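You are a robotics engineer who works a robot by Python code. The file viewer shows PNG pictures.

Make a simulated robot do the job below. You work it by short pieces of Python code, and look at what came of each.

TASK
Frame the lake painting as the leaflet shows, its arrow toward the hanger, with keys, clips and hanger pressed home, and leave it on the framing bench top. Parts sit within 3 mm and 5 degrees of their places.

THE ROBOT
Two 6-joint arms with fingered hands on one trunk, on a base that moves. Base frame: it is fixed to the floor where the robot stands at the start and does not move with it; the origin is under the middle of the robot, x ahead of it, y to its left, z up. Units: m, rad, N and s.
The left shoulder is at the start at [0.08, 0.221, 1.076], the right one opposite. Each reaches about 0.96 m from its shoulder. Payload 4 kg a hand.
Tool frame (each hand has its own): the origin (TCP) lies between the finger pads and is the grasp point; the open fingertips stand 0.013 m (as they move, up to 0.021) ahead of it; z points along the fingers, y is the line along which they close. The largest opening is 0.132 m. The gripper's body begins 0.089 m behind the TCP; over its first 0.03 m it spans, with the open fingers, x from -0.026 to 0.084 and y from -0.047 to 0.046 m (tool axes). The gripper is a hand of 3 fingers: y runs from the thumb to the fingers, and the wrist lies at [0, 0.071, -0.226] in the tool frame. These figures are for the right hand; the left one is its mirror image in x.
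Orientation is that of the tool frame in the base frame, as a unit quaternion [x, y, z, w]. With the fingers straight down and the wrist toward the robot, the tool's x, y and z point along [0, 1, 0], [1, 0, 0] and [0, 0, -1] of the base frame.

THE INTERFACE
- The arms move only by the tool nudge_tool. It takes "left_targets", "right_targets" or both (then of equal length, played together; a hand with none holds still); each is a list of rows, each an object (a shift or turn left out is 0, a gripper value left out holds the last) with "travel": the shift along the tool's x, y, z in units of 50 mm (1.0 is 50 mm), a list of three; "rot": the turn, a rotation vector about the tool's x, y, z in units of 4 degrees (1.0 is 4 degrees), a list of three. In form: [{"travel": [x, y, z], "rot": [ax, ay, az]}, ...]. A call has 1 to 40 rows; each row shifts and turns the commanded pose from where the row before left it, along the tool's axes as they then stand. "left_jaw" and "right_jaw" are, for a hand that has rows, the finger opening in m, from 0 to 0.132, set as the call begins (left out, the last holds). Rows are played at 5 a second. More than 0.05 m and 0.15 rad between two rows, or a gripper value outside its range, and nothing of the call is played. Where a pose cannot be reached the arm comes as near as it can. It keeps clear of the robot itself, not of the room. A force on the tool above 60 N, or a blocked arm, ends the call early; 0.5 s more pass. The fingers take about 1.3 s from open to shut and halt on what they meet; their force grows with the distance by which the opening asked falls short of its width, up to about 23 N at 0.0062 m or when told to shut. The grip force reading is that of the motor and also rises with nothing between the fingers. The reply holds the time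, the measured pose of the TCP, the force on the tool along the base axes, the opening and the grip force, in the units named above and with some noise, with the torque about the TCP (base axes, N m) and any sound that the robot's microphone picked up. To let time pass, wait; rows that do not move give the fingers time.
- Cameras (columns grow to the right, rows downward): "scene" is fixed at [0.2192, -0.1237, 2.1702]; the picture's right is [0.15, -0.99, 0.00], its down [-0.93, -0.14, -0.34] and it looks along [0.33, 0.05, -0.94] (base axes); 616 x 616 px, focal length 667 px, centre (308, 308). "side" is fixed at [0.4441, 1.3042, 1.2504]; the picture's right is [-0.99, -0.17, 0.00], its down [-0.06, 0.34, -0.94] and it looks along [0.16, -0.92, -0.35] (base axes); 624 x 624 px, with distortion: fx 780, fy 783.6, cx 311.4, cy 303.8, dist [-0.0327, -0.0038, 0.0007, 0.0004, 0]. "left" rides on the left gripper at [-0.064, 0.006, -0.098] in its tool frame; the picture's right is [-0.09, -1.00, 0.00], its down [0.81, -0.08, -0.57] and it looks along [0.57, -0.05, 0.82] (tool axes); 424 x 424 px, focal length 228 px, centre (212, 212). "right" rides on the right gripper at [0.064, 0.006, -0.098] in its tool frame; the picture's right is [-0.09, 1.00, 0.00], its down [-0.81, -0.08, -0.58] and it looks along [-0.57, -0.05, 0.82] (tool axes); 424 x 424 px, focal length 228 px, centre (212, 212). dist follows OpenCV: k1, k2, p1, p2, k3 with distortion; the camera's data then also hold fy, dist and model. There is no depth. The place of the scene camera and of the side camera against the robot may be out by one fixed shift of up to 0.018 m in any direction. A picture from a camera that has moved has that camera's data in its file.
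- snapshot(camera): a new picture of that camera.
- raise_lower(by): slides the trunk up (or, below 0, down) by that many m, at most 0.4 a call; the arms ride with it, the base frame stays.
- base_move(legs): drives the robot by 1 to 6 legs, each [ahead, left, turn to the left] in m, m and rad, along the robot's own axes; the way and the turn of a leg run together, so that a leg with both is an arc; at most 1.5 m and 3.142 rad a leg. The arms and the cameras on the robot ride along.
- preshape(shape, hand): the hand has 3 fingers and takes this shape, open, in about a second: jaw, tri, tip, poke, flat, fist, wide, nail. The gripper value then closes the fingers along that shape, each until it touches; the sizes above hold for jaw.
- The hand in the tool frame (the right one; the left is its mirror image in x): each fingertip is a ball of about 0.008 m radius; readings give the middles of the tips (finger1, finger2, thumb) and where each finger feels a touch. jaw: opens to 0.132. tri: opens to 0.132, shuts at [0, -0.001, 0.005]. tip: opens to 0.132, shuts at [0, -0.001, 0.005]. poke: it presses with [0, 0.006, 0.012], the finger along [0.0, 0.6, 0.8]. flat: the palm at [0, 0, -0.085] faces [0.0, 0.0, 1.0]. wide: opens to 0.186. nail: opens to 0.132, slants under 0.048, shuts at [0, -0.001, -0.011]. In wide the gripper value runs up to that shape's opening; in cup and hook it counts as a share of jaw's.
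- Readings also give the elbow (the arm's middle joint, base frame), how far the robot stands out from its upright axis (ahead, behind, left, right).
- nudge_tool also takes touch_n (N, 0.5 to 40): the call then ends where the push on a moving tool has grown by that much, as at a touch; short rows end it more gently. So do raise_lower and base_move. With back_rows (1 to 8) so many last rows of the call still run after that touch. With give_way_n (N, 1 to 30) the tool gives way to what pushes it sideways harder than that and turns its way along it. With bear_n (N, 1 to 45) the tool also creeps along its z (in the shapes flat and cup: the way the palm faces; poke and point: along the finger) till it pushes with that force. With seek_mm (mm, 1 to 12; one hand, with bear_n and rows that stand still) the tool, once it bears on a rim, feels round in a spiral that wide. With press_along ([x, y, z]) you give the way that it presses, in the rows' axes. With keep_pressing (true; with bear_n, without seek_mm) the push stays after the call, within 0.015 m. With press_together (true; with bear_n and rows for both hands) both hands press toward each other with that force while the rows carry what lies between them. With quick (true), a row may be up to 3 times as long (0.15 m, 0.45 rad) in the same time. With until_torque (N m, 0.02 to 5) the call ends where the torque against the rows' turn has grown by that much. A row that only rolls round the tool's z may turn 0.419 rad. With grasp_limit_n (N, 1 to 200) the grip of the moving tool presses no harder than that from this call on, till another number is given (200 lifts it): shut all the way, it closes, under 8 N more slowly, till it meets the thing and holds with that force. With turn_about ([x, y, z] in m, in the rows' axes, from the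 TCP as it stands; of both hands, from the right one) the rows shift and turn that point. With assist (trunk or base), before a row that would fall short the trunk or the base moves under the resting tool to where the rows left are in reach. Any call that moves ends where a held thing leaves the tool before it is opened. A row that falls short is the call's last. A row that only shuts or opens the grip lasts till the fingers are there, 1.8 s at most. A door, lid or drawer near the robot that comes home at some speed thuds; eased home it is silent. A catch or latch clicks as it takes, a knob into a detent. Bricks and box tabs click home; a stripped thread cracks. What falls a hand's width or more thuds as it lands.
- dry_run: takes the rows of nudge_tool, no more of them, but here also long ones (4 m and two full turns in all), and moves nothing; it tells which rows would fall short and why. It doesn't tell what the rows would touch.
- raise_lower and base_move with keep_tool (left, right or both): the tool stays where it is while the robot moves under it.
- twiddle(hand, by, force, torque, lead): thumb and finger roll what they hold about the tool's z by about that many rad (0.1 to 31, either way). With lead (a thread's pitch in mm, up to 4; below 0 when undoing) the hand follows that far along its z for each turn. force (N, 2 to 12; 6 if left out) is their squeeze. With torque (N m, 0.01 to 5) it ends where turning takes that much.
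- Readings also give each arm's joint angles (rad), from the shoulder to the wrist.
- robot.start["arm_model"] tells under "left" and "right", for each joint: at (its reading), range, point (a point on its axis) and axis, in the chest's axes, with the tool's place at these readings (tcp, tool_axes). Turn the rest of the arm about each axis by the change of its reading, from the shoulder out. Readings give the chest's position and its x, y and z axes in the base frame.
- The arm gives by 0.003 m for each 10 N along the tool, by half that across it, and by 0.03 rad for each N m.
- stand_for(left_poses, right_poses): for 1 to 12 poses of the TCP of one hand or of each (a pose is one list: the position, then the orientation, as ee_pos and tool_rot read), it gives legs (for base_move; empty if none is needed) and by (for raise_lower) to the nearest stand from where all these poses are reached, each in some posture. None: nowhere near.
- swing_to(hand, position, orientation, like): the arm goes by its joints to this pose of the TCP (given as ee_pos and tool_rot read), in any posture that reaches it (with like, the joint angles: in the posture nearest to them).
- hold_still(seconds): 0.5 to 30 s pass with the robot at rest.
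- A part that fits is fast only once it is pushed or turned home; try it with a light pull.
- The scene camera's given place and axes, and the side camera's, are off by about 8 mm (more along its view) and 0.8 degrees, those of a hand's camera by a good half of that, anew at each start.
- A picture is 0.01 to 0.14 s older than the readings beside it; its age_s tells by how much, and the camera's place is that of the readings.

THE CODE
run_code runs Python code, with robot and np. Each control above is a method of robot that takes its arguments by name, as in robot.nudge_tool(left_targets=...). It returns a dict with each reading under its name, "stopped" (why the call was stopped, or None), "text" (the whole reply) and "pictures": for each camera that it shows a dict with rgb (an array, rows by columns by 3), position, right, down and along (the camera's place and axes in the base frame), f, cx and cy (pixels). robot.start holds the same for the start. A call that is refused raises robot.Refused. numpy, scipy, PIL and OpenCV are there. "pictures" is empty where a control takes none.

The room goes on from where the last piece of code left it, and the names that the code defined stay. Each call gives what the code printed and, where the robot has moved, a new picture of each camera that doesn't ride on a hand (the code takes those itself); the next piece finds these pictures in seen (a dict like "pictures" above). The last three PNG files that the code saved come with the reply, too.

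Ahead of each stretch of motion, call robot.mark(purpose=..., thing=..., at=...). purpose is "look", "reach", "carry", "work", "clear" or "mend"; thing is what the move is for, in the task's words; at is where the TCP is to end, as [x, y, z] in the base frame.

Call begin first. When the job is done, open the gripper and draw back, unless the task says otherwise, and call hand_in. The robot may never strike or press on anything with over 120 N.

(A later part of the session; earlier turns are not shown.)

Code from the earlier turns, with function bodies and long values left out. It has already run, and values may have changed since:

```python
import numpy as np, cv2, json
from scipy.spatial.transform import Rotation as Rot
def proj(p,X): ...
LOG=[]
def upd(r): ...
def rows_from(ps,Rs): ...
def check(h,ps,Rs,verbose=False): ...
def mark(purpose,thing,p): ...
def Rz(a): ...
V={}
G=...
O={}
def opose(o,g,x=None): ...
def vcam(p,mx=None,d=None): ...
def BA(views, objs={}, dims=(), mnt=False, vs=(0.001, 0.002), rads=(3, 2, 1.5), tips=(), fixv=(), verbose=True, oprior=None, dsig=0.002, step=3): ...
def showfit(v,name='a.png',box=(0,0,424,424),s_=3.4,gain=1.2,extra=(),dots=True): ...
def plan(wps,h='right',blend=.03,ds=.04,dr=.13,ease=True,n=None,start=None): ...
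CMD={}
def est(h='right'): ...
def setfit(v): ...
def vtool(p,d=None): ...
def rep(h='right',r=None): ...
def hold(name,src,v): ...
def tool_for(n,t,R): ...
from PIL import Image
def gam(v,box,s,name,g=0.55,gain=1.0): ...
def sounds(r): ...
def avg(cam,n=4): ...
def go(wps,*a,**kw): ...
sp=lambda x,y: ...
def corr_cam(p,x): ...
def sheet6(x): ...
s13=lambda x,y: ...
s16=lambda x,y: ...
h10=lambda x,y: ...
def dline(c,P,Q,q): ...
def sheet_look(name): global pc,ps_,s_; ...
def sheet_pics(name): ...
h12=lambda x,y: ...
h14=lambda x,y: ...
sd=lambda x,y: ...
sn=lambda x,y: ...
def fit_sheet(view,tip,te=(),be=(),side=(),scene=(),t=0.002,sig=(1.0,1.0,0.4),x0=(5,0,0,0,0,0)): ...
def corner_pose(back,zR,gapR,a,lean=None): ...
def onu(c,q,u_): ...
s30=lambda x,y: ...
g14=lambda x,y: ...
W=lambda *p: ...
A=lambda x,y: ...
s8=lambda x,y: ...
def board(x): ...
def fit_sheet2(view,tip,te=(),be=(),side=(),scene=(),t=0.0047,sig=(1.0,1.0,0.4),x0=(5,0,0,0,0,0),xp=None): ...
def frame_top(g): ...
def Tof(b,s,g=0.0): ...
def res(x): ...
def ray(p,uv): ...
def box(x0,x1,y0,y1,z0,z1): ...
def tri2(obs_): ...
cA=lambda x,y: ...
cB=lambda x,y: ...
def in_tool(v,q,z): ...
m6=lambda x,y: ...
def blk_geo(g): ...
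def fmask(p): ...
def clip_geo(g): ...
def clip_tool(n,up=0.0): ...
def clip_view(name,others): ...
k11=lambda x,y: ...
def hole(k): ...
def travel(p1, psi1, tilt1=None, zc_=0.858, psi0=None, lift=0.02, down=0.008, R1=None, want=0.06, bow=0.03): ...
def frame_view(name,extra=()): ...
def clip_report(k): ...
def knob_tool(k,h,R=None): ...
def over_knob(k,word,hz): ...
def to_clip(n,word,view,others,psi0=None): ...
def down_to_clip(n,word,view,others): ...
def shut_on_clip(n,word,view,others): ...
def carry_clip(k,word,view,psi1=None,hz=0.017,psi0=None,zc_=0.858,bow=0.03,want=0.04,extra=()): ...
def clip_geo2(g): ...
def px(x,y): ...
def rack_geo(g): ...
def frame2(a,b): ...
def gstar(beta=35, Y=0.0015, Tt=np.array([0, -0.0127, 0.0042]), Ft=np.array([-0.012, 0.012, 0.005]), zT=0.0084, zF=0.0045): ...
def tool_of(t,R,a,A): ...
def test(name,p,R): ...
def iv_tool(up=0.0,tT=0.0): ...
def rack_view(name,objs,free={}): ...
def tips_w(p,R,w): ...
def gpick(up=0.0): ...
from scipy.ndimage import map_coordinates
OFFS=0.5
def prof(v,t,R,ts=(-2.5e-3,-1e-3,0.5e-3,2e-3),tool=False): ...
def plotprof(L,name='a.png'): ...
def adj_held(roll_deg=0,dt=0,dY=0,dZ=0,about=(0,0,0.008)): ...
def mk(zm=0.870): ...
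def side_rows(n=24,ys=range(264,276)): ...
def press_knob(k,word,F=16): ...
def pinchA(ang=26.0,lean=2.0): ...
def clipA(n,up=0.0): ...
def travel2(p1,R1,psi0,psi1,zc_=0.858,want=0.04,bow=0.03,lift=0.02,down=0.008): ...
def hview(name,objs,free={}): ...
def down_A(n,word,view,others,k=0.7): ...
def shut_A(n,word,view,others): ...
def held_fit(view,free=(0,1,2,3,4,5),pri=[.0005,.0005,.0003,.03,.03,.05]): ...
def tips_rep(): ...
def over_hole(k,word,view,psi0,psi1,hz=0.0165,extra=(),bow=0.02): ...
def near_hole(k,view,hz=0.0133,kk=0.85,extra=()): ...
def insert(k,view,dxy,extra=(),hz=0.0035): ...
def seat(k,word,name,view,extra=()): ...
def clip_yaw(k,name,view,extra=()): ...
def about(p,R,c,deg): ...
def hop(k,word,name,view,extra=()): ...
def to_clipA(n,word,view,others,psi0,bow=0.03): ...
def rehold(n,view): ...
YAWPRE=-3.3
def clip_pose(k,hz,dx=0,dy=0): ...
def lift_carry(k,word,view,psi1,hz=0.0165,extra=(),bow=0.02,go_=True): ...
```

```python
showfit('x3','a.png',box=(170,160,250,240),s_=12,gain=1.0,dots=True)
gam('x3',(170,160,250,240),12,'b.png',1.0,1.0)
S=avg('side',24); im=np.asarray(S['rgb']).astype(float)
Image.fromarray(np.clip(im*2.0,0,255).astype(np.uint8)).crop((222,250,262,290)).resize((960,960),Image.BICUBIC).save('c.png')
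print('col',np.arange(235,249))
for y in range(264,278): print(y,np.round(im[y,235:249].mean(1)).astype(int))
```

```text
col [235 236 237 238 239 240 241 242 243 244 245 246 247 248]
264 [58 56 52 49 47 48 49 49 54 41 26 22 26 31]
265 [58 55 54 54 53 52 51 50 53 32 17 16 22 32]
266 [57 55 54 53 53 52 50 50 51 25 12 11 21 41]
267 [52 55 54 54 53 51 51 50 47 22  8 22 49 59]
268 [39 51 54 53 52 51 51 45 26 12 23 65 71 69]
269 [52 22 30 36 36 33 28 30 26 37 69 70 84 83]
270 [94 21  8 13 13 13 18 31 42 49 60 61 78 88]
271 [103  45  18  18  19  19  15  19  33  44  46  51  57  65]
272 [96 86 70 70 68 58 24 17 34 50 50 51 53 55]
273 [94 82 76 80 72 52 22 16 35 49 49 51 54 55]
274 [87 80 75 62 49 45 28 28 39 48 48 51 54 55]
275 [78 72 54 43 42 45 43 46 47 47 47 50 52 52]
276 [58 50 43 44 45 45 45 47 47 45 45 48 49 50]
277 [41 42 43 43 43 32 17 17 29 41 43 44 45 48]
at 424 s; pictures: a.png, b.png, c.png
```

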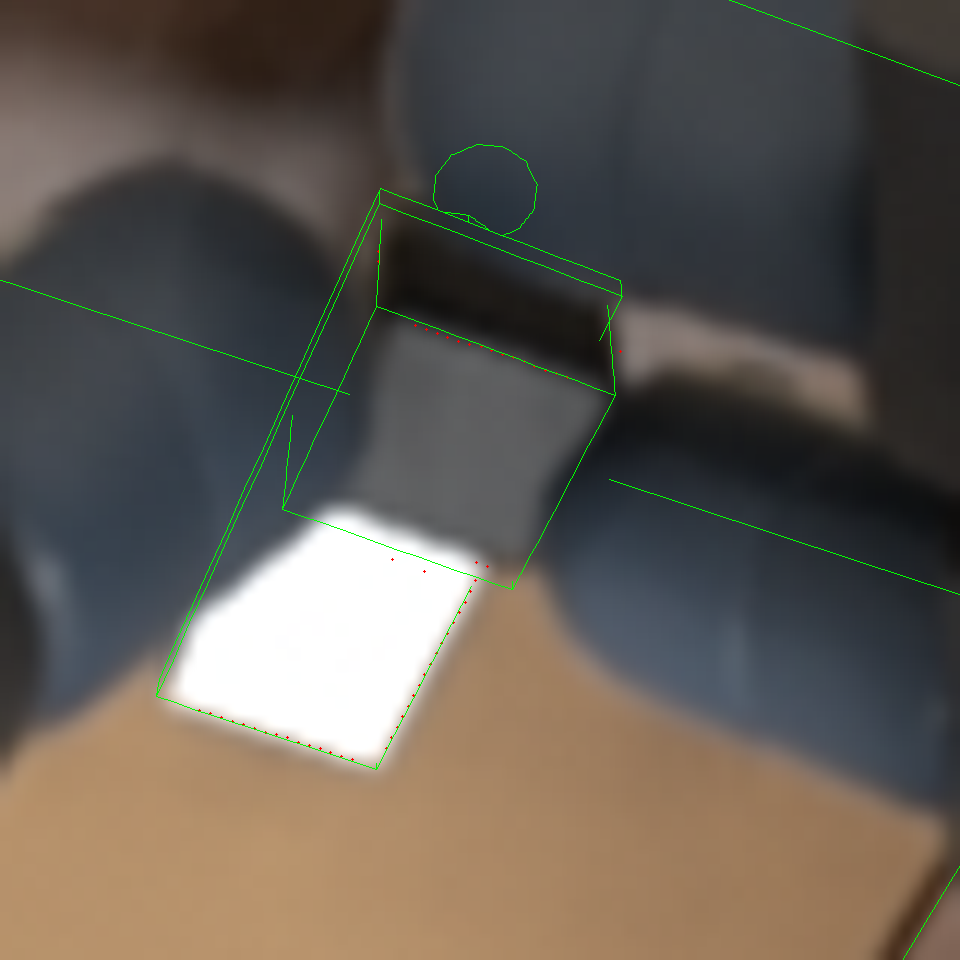

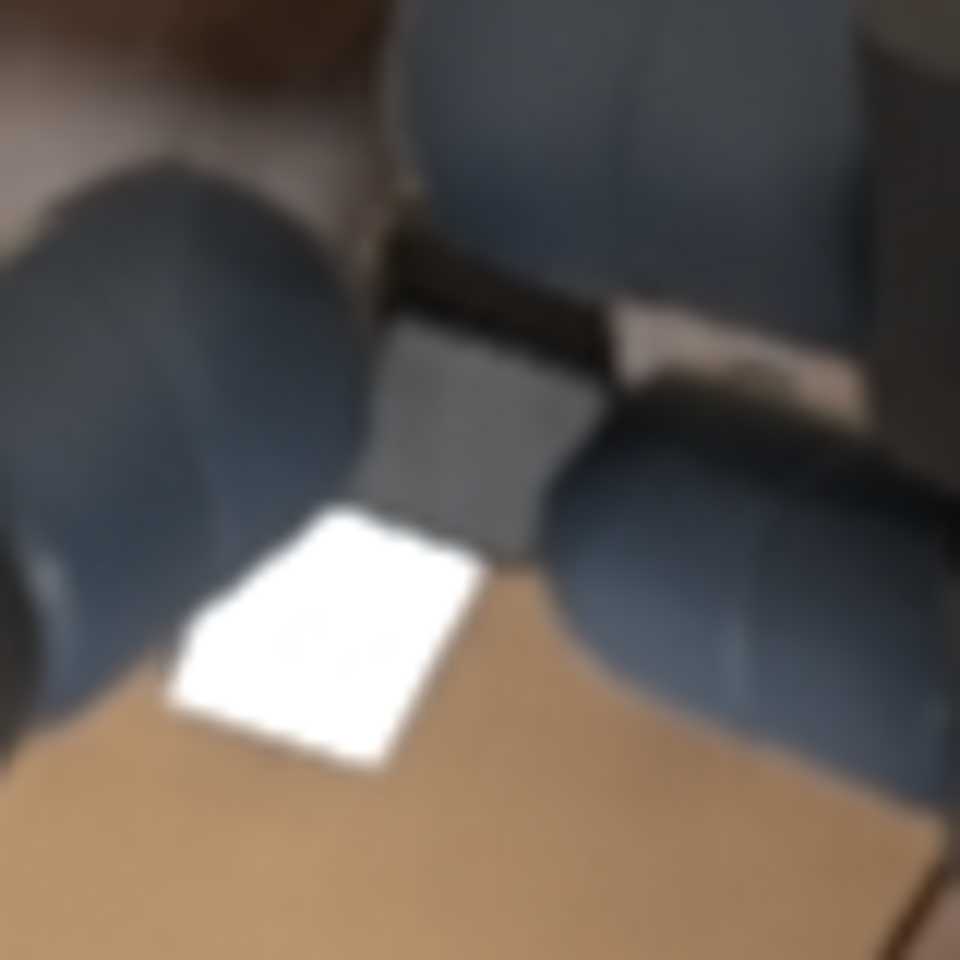

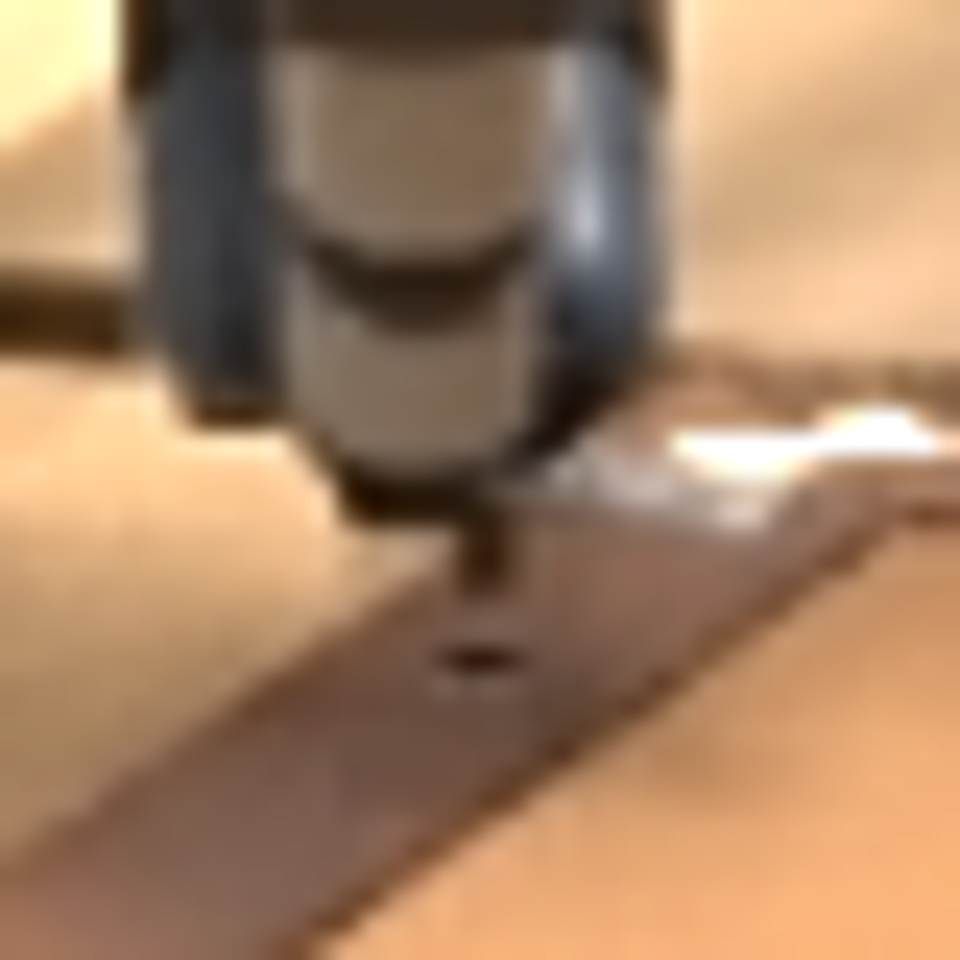

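```python
def adj2(pitch=0,dt=0,dY=0,about=(0,0,-0.0105)):
    t,R=opose(O['Ch'],G); c=t+R@np.array(about); R2=R@Rot.from_rotvec([0,np.radians(pitch),0]).as_matrix()
    O['Ch']['x']=np.r_[c-R2@np.array(about)+R@np.array([dt,dY,0]),0,0,0]; O['Ch']['R0']=R2
adj2(-0.8,0.00023,0.00017); clip_report('FR')
def near_hole(k,view,hz=0.0137,kk=0.9,extra=(),fit=False):
    p0,R0=est(); p,R=clip_pose(k,hz); d=p-p0; d[:2]*=kk
    r=go([(p0+d,R)],ds=0.003,still=2)
    frame_view(view,['Ch']+list(extra))
    if fit: held_fit(view,pri=[.0003,.0003,.0002,.008,.008,.03])
    clip_report(k); tips_rep()
    showfit(view,'a.png',box=(170,150,260,240),s_=11,gain=1.1,dots=False)
def side_px(x0,y0,ys,n=24):
    S=avg('side',n); im=np.asarray(S['rgb']).astype(float)
    Image.fromarray(np.clip(im*2.0,0,255).astype(np.uint8)).crop((x0-20,y0-24,x0+20,y0+16)).resize((960,960),Image.BICUBIC).save('c.png')
    print('col',np.arange(x0-6,x0+7))
    for y in ys: print(y,np.round(im[y,x0-6:x0+7].mean(1)).astype(int))
near_hole('FR','x4',extra=['k1','k2','k3']); side_px(242,277,range(271,280))
```

```text
clip origin rel hole mm [ 1.31 -1.5  17.41] pin tip [ 1.07 -1.51  6.42] rot [-0.1  1.2 -2.2]
check right rows 2 min margins [1.5  1.51 0.74 2.15 0.68 1.77] ik err 0.0000 max dq 0.03 end q [-0.36  0.39  0.78  0.72 -1.31  1.23]
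t 425.7 right p [0.7609 0.1892 0.8416] psi -64.4 F [0.1 0.1 0.1] w 0.0072 grip 4.9 stopped None
    {'right_touch': [None, [-0.0092, 0.0061, 0.0051], [-0.0035, -0.0045, 0.005]]}
   cam [0.76   0.1874 0.8417] err mm [0.4 0.5 0.2] deg [-0.05 -0.11 -0.12]
x4 d [ 0.21  0.38 -0.37] [-0.   -0.03  0.03] {'F': (421, 0.24)}
clip origin rel hole mm [-0.35 -1.01 13.38] pin tip [-0.36 -1.01  2.38] rot [ 0.   0.1 -3.3]
tips [[-19.0, -2.6, 9.0], [0.3, 12.5, 7.7], [0.4, -12.6, 9.1]] touch [None, [0.2, 7.0, 7.2], [0.3, -5.1, 7.2]]
col [236 237 238 239 240 241 242 243 244 245 246 247 248]
271 [22 26 28 27 20 25 30 36 56 79 87 87 91]
272 [ 7 10 10 11 11 25 22 39 59 75 86 94 99]
273 [13 11 10 11 14 13 20 39 44 43 41 41 47]
274 [64 46 32 32 45 15 22 43 45 46 49 53 53]
275 [66 47 36 37 54 19 24 40 42 43 48 53 52]
276 [46 34 34 37 46 16 23 38 41 40 46 49 49]
277 [40 34 33 34 28 10 12 25 38 39 43 45 46]
278 [40 39 37 34 43 41 43 38 38 40 41 41 40]
279 [39 38 39 39 42 43 40 37 37 38 37 34 32]
at 426 s; pictures: scene, side, a.png, c.png
```

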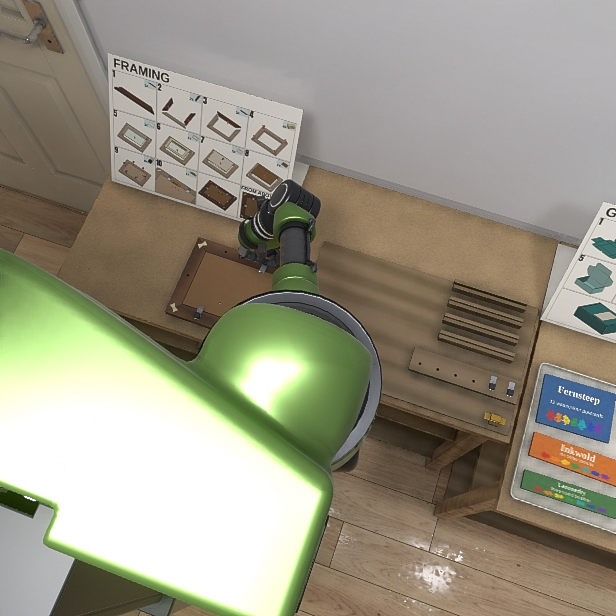

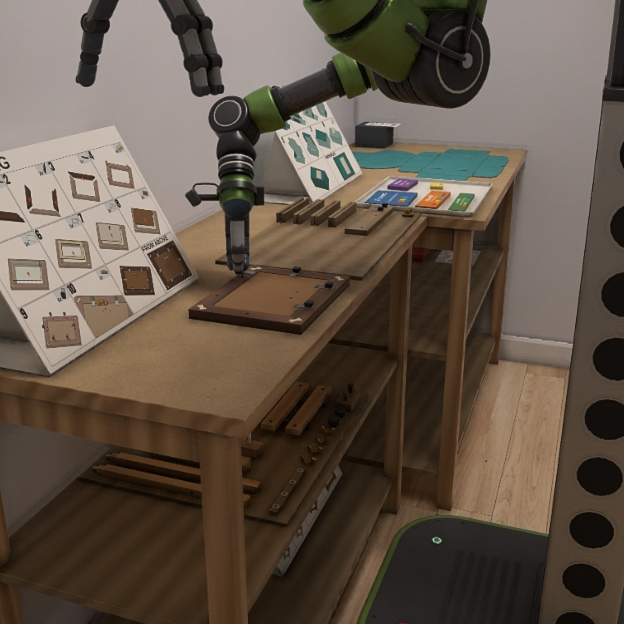

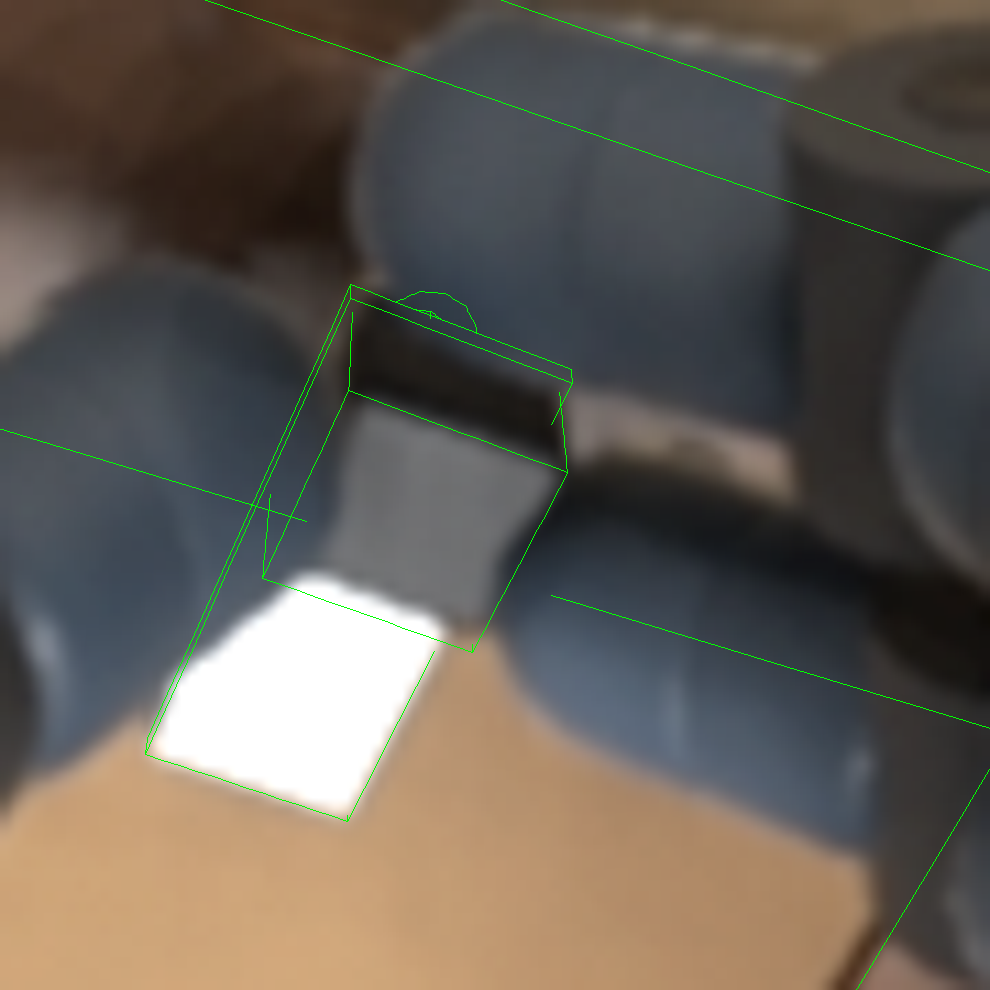

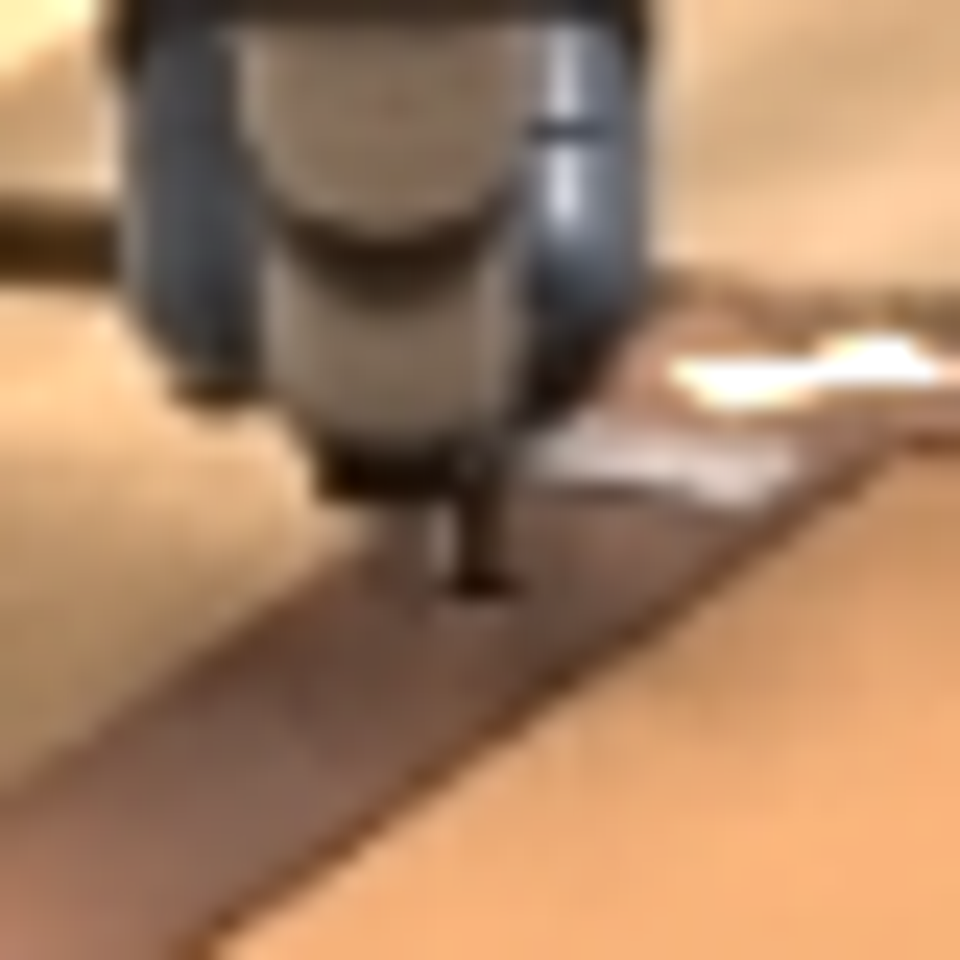

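```python
insert('FR','x5',(-0.35,-1.05),extra=['k1','k2','k3'])
```

```text
t 427.7 right p [0.7594 0.1875 0.8399] psi -64.4 F [ 0.4 -1.   1.1] w 0.0074 grip 5.2 stopped stopped in row 8 (right hand): the force on the tool changed by as much as was asked; the commanded pose now lies on the row's line, as far along as the tool got
    {'right_touch': [None, [-0.0086, 0.0059, 0.0055], [-0.0035, -0.0044, 0.0036]], 'stopped in row 8 (right hand)': "the force on the tool changed by as much as was asked; the commanded pose now lies on the row's line, as far along as the tool got"}
[]
x5 d [ 0.17  0.67 -0.2 ] [ 0.01 -0.01  0.04] {'F': (394, 0.23)}
clip origin rel hole mm [ 0.73 -0.26 11.  ] pin tip [ 0.69 -0.23 -0.  ] rot [ 0.1  0.2 -3.4]
tips [[-19.0, -2.6, 9.0], [0.3, 12.5, 7.7], [0.4, -12.6, 9.1]] touch [None, [-0.3, 6.5, 6.8], [0.3, -5.0, 8.6]]
at 428 s; pictures: scene, side, a.png
```

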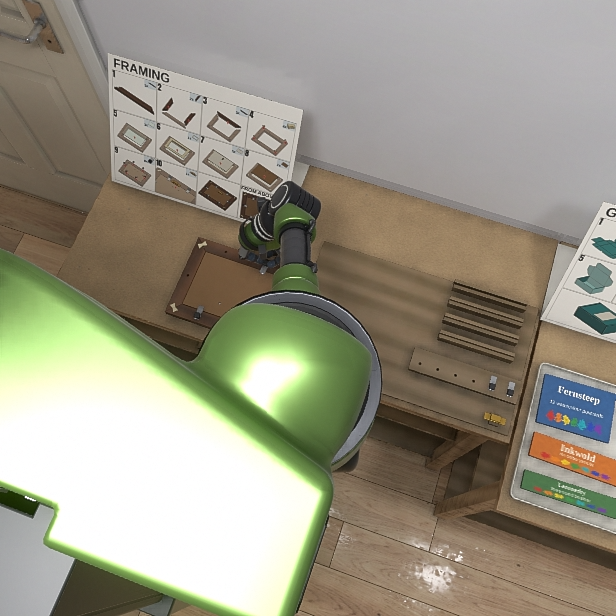

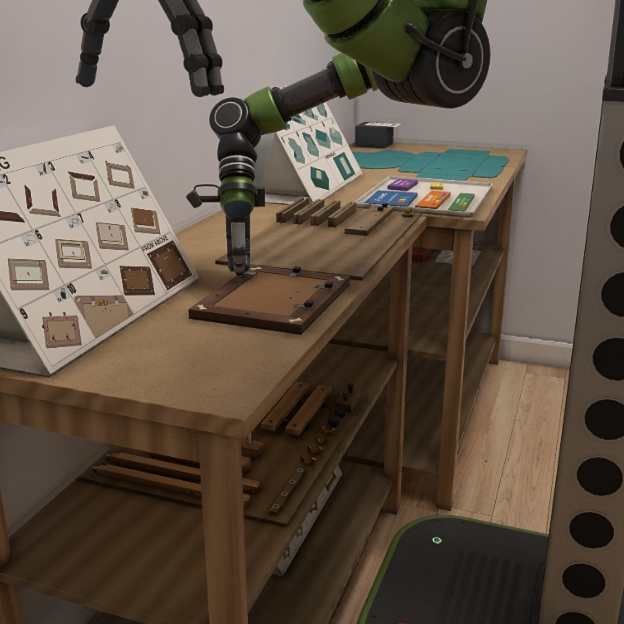

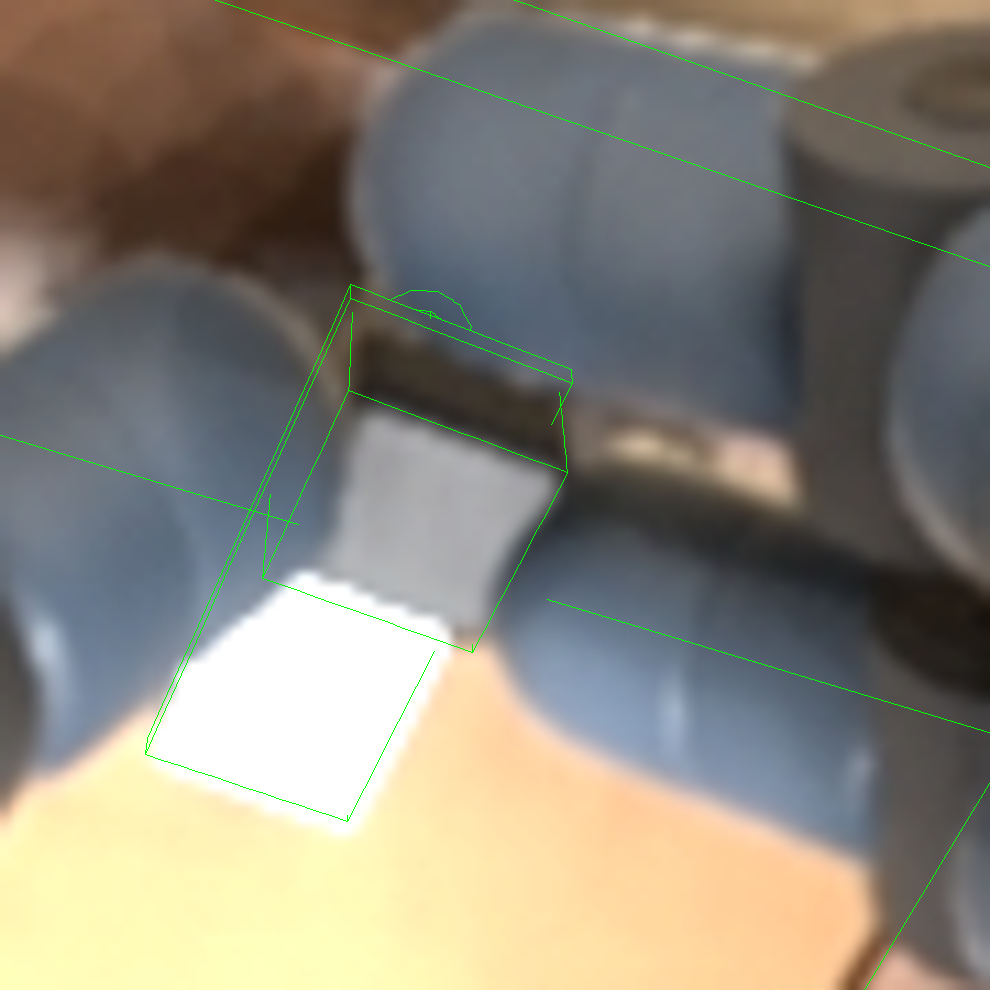

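```python
side_px(242,277,range(271,280)); showfit('x5','a.png',box=(170,150,260,240),s_=11,gain=1.1,dots=False)
```

```text
col [236 237 238 239 240 241 242 243 244 245 246 247 248]
271 [49 49 49 47 46 45 42 35 20 33 50 63 69]
272 [27 33 39 39 36 28 27 24 38 66 76 79 81]
273 [33 15 13 13 14 17 31 46 55 66 71 79 83]
274 [32 11 12 12 12 17 15 26 33 30 32 33 37]
275 [52 26 25 25 26 43 12 19 35 38 39 39 39]
276 [49 42 42 41 43 62 15 17 33 36 37 38 40]
277 [43 42 40 38 27 20 10 20 33 35 36 39 39]
278 [41 42 38 38 44 38 39 38 37 37 37 39 36]
279 [41 42 42 41 41 38 40 37 36 37 34 31 28]
at 428 s; pictures: c.png, a.png
```

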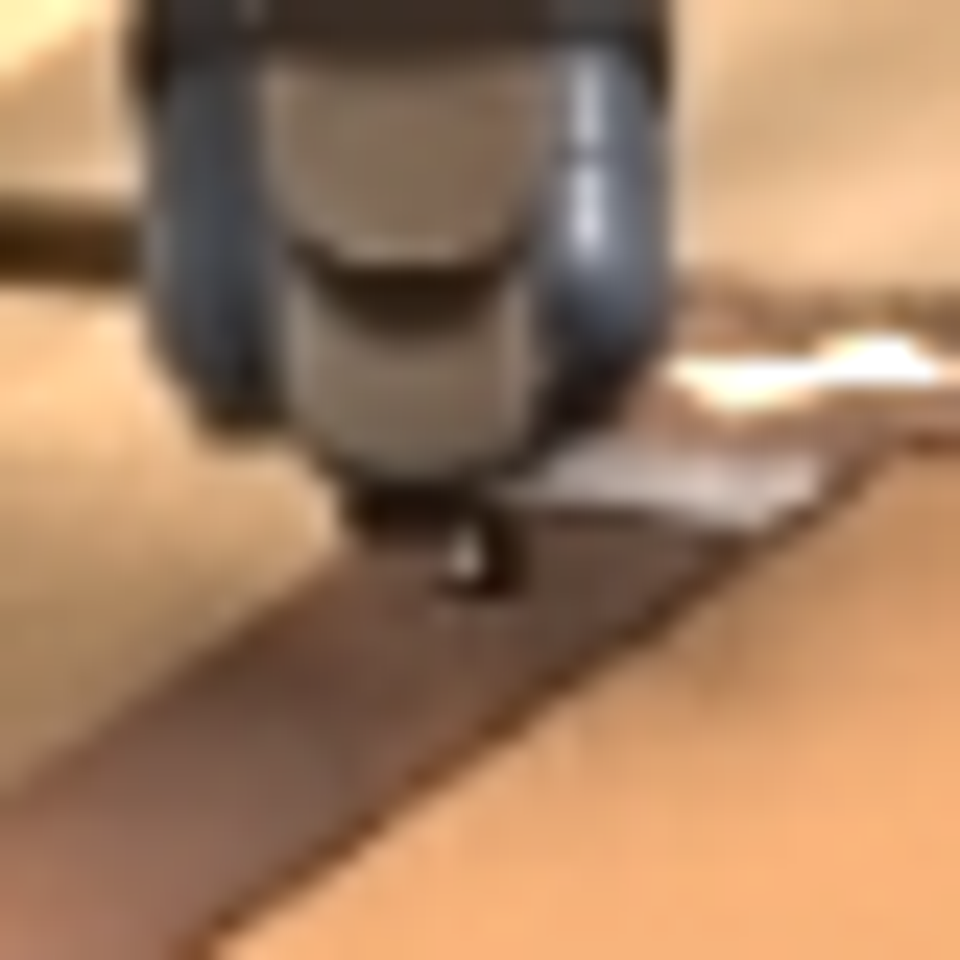

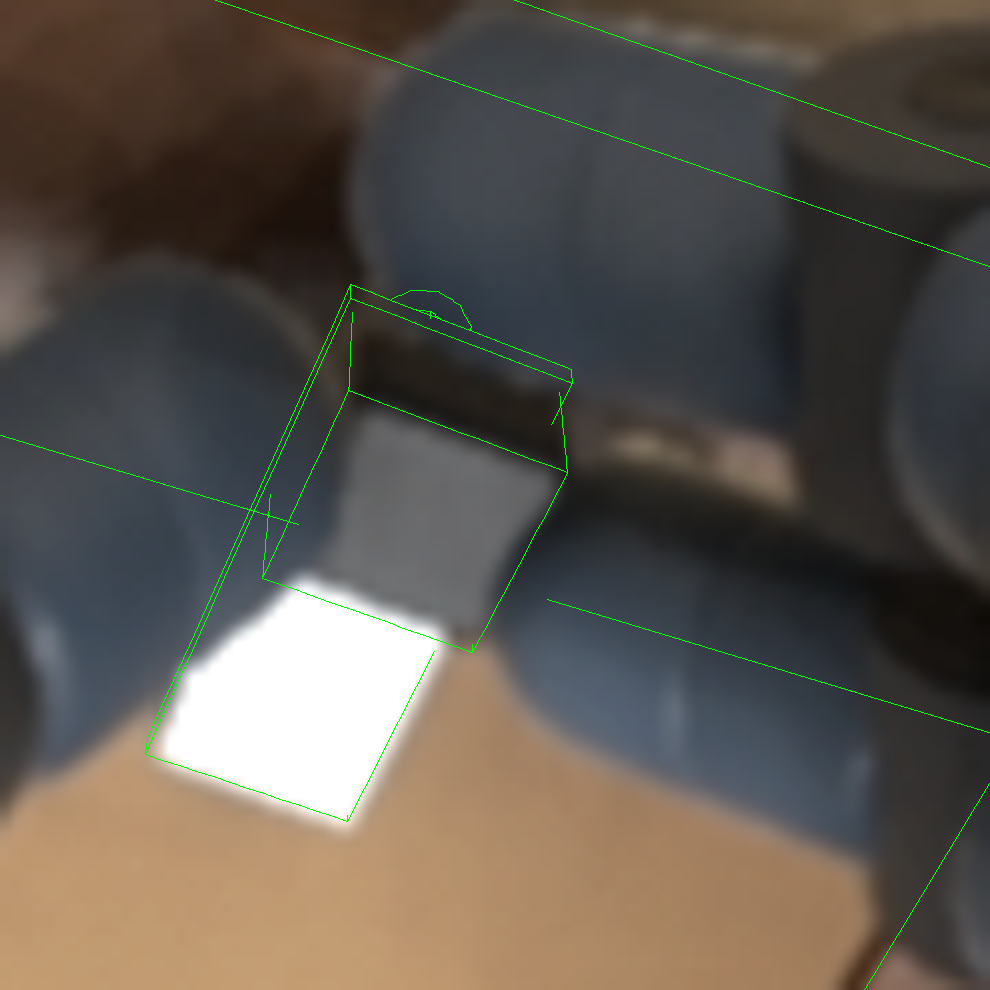

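```python
adj2(-1.2,0.00033,0); clip_report('FR')
p0,R0=est(); d=np.array([0.00095,-0.0001,0.0008]); mark('mend','centre the pin of clip 4 over its hole',p0+d)
ps=[p0,p0+[0.0002,0,0.0008],p0+d,p0+d]
r=upd(robot.nudge_tool(right_targets=rows_from(ps,[R0]*4))); CMD[('right',len(LOG))]=(ps[-1],R0); rep()
frame_view('x6',['Ch']); clip_report('FR'); side_px(242,277,range(272,280))
```

```text
clip origin rel hole mm [ 0.84 -0.27 11.  ] pin tip [ 1.03 -0.25 -0.  ] rot [ 0.1 -1.  -3.4]
t 428.4 right p [0.76   0.1871 0.8401] psi -64.4 F [ 0.1 -0.1  0.8] w 0.0074 grip 5.3 stopped None
    {'right_touch': [None, [-0.0096, 0.0056, 0.0044], [-0.0038, -0.0055, 0.0042]]}
x6 d [-0.01  0.21 -0.26] [ 0.01 -0.02  0.04] {'F': (416, 0.24)}
clip origin rel hole mm [ 0.11  0.02 11.36] pin tip [0.3  0.03 0.36] rot [ 0.1 -1.  -3.3]
col [236 237 238 239 240 241 242 243 244 245 246 247 248]
272 [27 30 33 34 30 24 27 36 51 67 81 81 82]
273 [31 18 17 16 14 16 35 48 54 62 65 72 78]
274 [28 13 13 14 15 16 18 28 45 48 39 35 34]
275 [56 31 29 29 30 35 13 24 43 44 43 43 43]
276 [49 40 40 40 41 54 16 22 39 40 39 41 42]
277 [43 41 38 38 29 37 16 25 38 39 38 40 41]
278 [43 41 38 38 43 40 43 41 40 39 39 39 36]
279 [41 42 42 41 41 42 41 38 37 38 36 34 30]
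at 428 s; pictures: scene, side, c.png
```

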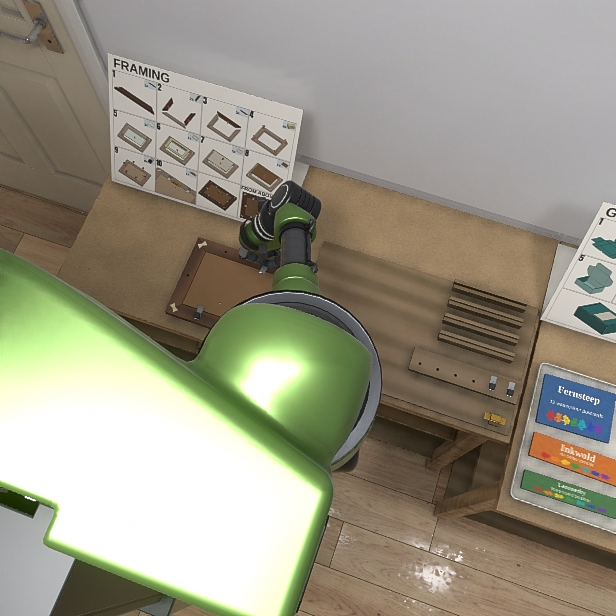

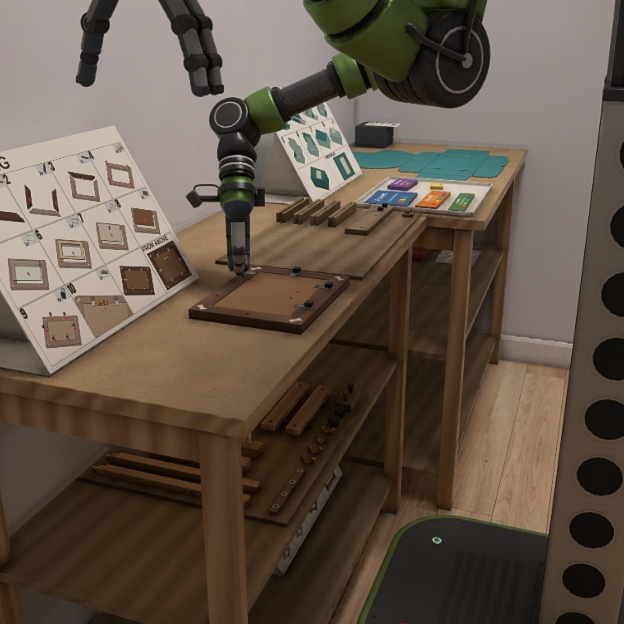

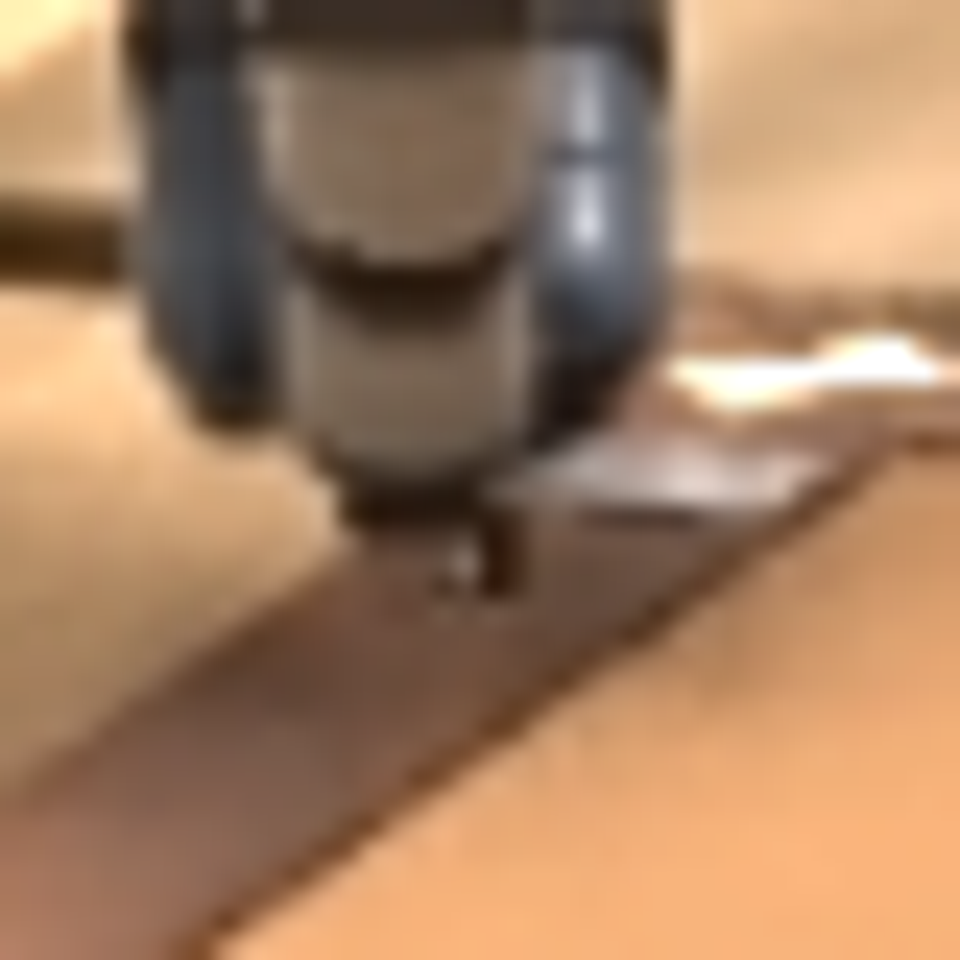

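```python
def tongue_prof(views):
    t,R=opose(O['Ch'],G); out={}
    for v in views:
        p=V[v]; cm=vcam(p); tp,tR=vtool(p); P=lambda x:np.ravel(proj(cm,(tp+tR@(t+R@np.array(x)))[None]))
        im=np.asarray(p['rgb']).astype(float).mean(2); res=[]
        for a,b,ax in (([0.0238,-0.003,0],[0.0238,0.003,0],0),([0.0056,-0.001,0.008],[0.0056,0.003,0.008],0),([-0.0056,-0.003,0.008],[-0.0056,0.003,0.008],0),([0.012,0.006,0],[0.021,0.006,0],1)):
            A,B=P(a),P(b); e=(B-A)/np.linalg.norm(B-A); d=np.array([-e[1],e[0]])
            ref=P(np.array(a)+([0.001,0,0] if ax==0 else [0,0.001,0]))-A
            if d@ref<0: d=-d
            s=np.arange(-4,4.01,0.05); g=np.mean([map_coordinates(im,[(A+(B-A)*k)[1]+s*d[1]-OFFS,(A+(B-A)*k)[0]+s*d[0]-OFFS],order=3) for k in np.linspace(0,1,7)],0)
            gr=np.abs(np.gradient(g)); w_=np.clip(gr-0.5*gr.max(),0,None); res.append(round(float((s*w_).sum()/w_.sum()),2))
        print(v,'tongue end, knob far, knob near, tongue side (px, + outward along t / y):',res)
tongue_prof(['x2','x3','x4','x5','x6'])
showfit('x6','a.png',box=(170,150,260,240),s_=11,gain=1.1,dots=False)
```

```text
x2 tongue end, knob far, knob near, tongue side (px, + outward along t / y): [-0.09, -0.69, -0.26, 0.19]
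x3 tongue end, knob far, knob near, tongue side (px, + outward along t / y): [-1.07, -1.47, 0.17, -0.44]
x4 tongue end, knob far, knob near, tongue side (px, + outward along t / y): [-0.99, -1.55, 0.17, -0.31]
x5 tongue end, knob far, knob near, tongue side (px, + outward along t / y): [-0.3, -0.84, 0.77, 0.3]
x6 tongue end, knob far, knob near, tongue side (px, + outward along t / y): [0.56, -0.88, 0.58, 0.24]
at 428 s; pictures: a.png
```

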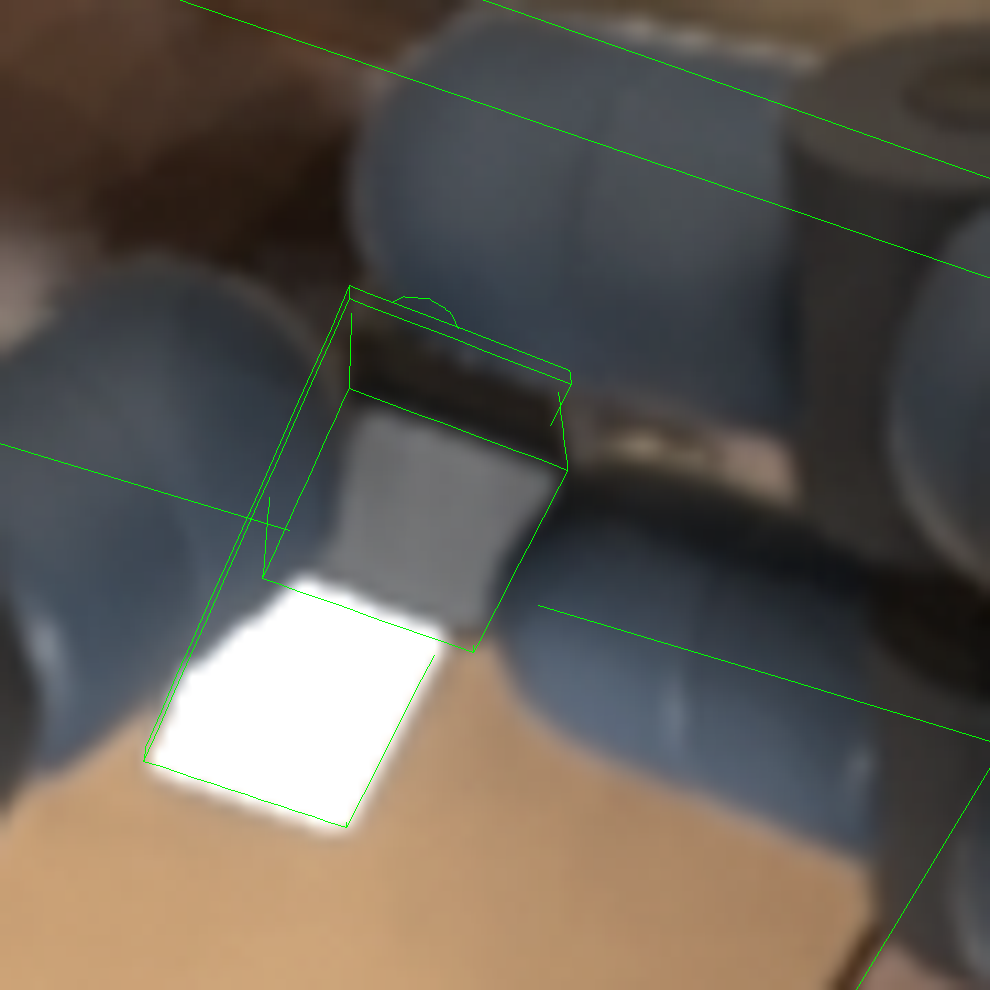

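```python
adj2(-1.0,0.00045,0); t,R=opose(O['Ch'],G); O['Ch']['x'][:3]=t+R[:,2]*0.00065; clip_report('FR')
p0,R0=est(); a=clip_pose('FR',0.0155); b=clip_pose('FR',0.0132)
ps=[p0,p0+[0,0,0.0015],p0+[0,0,0.003],a[0],a[0]*0.6+b[0]*0.4,b[0],b[0]]; Rs=[R0,R0,R0]+[a[1]]*4
r=upd(robot.nudge_tool(right_targets=rows_from(ps,Rs))); CMD[('right',len(LOG))]=(ps[-1],Rs[-1]); rep()
frame_view('x7',['Ch']); clip_report('FR'); side_px(242,277,range(272,280)); tongue_prof(['x6','x7'])
```

```text
clip origin rel hole mm [ 0.36  0.01 12.01] pin tip [0.74 0.01 1.02] rot [ 0.1 -2.  -3.3]
t 429.8 right p [0.7605 0.186  0.8426] psi -64.6 F [-0.4  0.4  1. ] w 0.0074 grip 4.6 stopped None
    {'right_touch': [None, [-0.0092, 0.0057, 0.0058], [-0.004, -0.006, 0.0046]]}
x7 d [0.3  0.39 0.52] [ 0.01 -0.01  0.04] {'F': (413, 0.22)}
clip origin rel hole mm [-0.58  0.05 13.85] pin tip [-0.57  0.03  2.85] rot [-0.1 -0.1 -3.3]
col [236 237 238 239 240 241 242 243 244 245 246 247 248]
272 [ 8 11 13 11 10 19 25 36 51 73 84 91 93]
273 [19 14 14 12 15 23 24 38 43 40 39 40 45]
274 [62 55 48 41 52 34 29 42 46 44 47 49 48]
275 [61 45 37 38 52 31 32 38 41 40 44 47 47]
276 [43 34 34 36 41 32 36 38 40 38 42 44 44]
277 [39 37 35 35 27 14 15 26 37 38 41 42 42]
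278 [39 39 38 39 45 41 45 40 39 39 39 40 37]
279 [38 38 38 38 42 43 42 37 37 38 36 32 31]
x6 tongue end, knob far, knob near, tongue side (px, + outward along t / y): [-0.79, -1.75, -0.09, -0.13]
x7 tongue end, knob far, knob near, tongue side (px, + outward along t / y): [-1.94, -2.03, -0.23, -0.57]
at 430 s; pictures: scene, side, c.png
```

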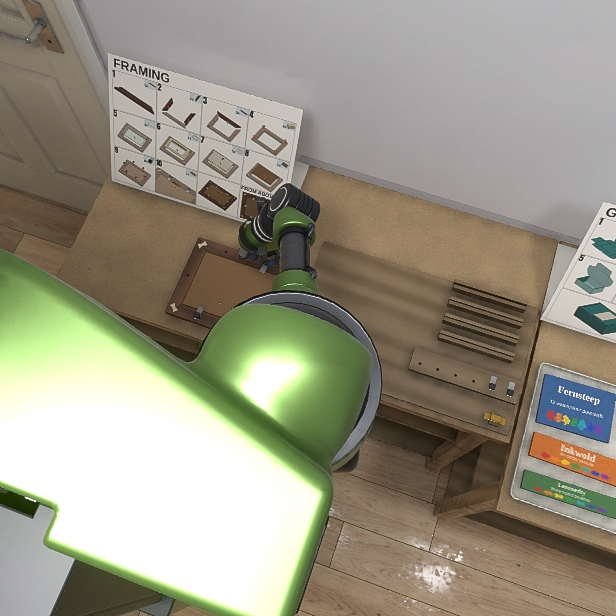

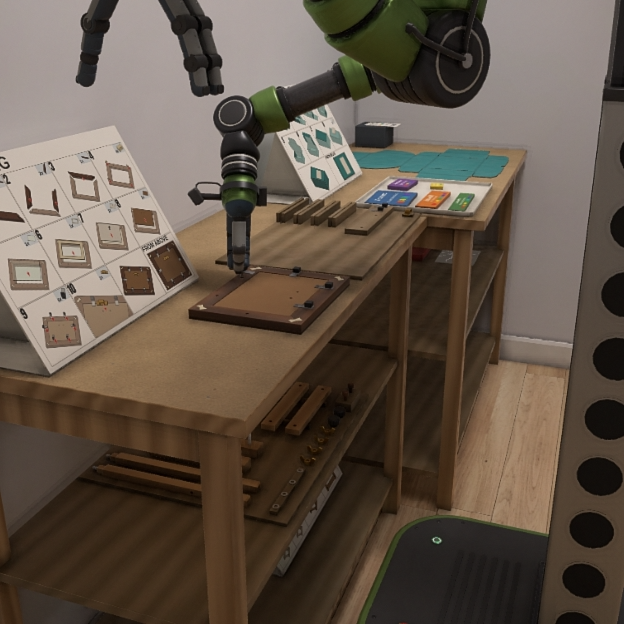

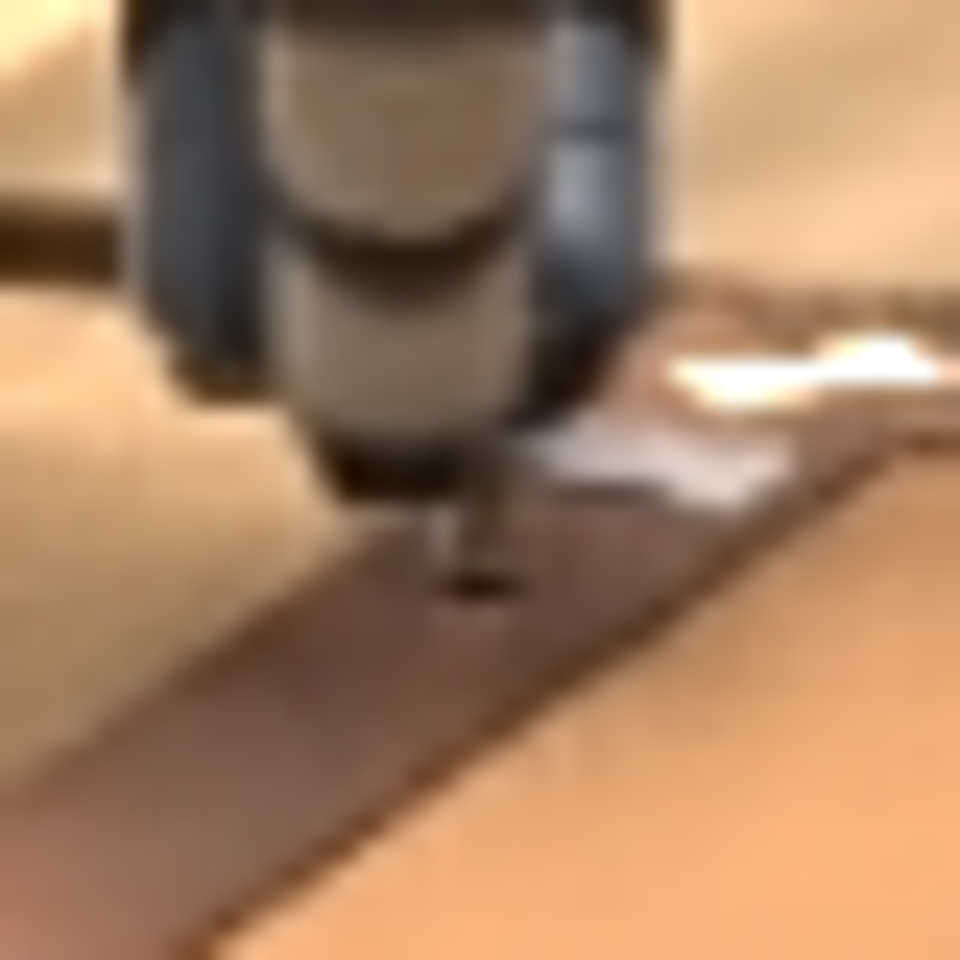

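```python
adj2(2.2,-0.0005,0); clip_report('FR')
insert('FR','x8',(-0.75,0.0),extra=['k1','k2','k3']); side_px(242,277,range(272,280))
```

```text
clip origin rel hole mm [-0.68  0.06 13.84] pin tip [-1.09  0.06  2.85] rot [-0.   2.1 -3.3]
t 432.5 right p [0.7592 0.1874 0.8318] psi -64.6 F [0.5 0.5 0.8] w 0.0073 grip 5.1 stopped None
    {'right_touch': [None, [-0.0089, 0.006, 0.0053], [-0.0037, -0.0055, 0.0038]]}
[]
x8 d [0.49 0.06 0.51] [-0.   -0.02  0.03] {'F': (384, 0.22)}
clip origin rel hole mm [-0.37 -0.05  3.96] pin tip [-0.78 -0.06 -7.03] rot [-0.1  2.1 -3.3]
tips [[-19.2, -2.6, 8.3], [0.0, 12.5, 7.0], [0.2, -12.6, 8.4]] touch [None, [-0.3, 6.7, 6.3], [0.8, -5.9, 7.8]]
col [236 237 238 239 240 241 242 243 244 245 246 247 248]
272 [49 47 45 44 44 44 45 51 29 15 14 19 34]
273 [44 43 43 43 41 40 42 46 23 12 21 32 48]
274 [40 39 39 38 37 37 39 44 21  9 15 28 52]
275 [39 36 35 33 34 35 36 33 16 24 42 54 56]
276 [27 30 30 29 28 24 29 32 35 56 65 73 76]
277 [12 10 11  9  9 13 30 51 63 70 68 75 86]
278 [ 7  6  7  7  4  9 28 28 25 27 39 46 67]
279 [16 10 10 11 13 24 32 34 38 39 37 32 36]
at 432 s; pictures: scene, side, a.png, c.png
```

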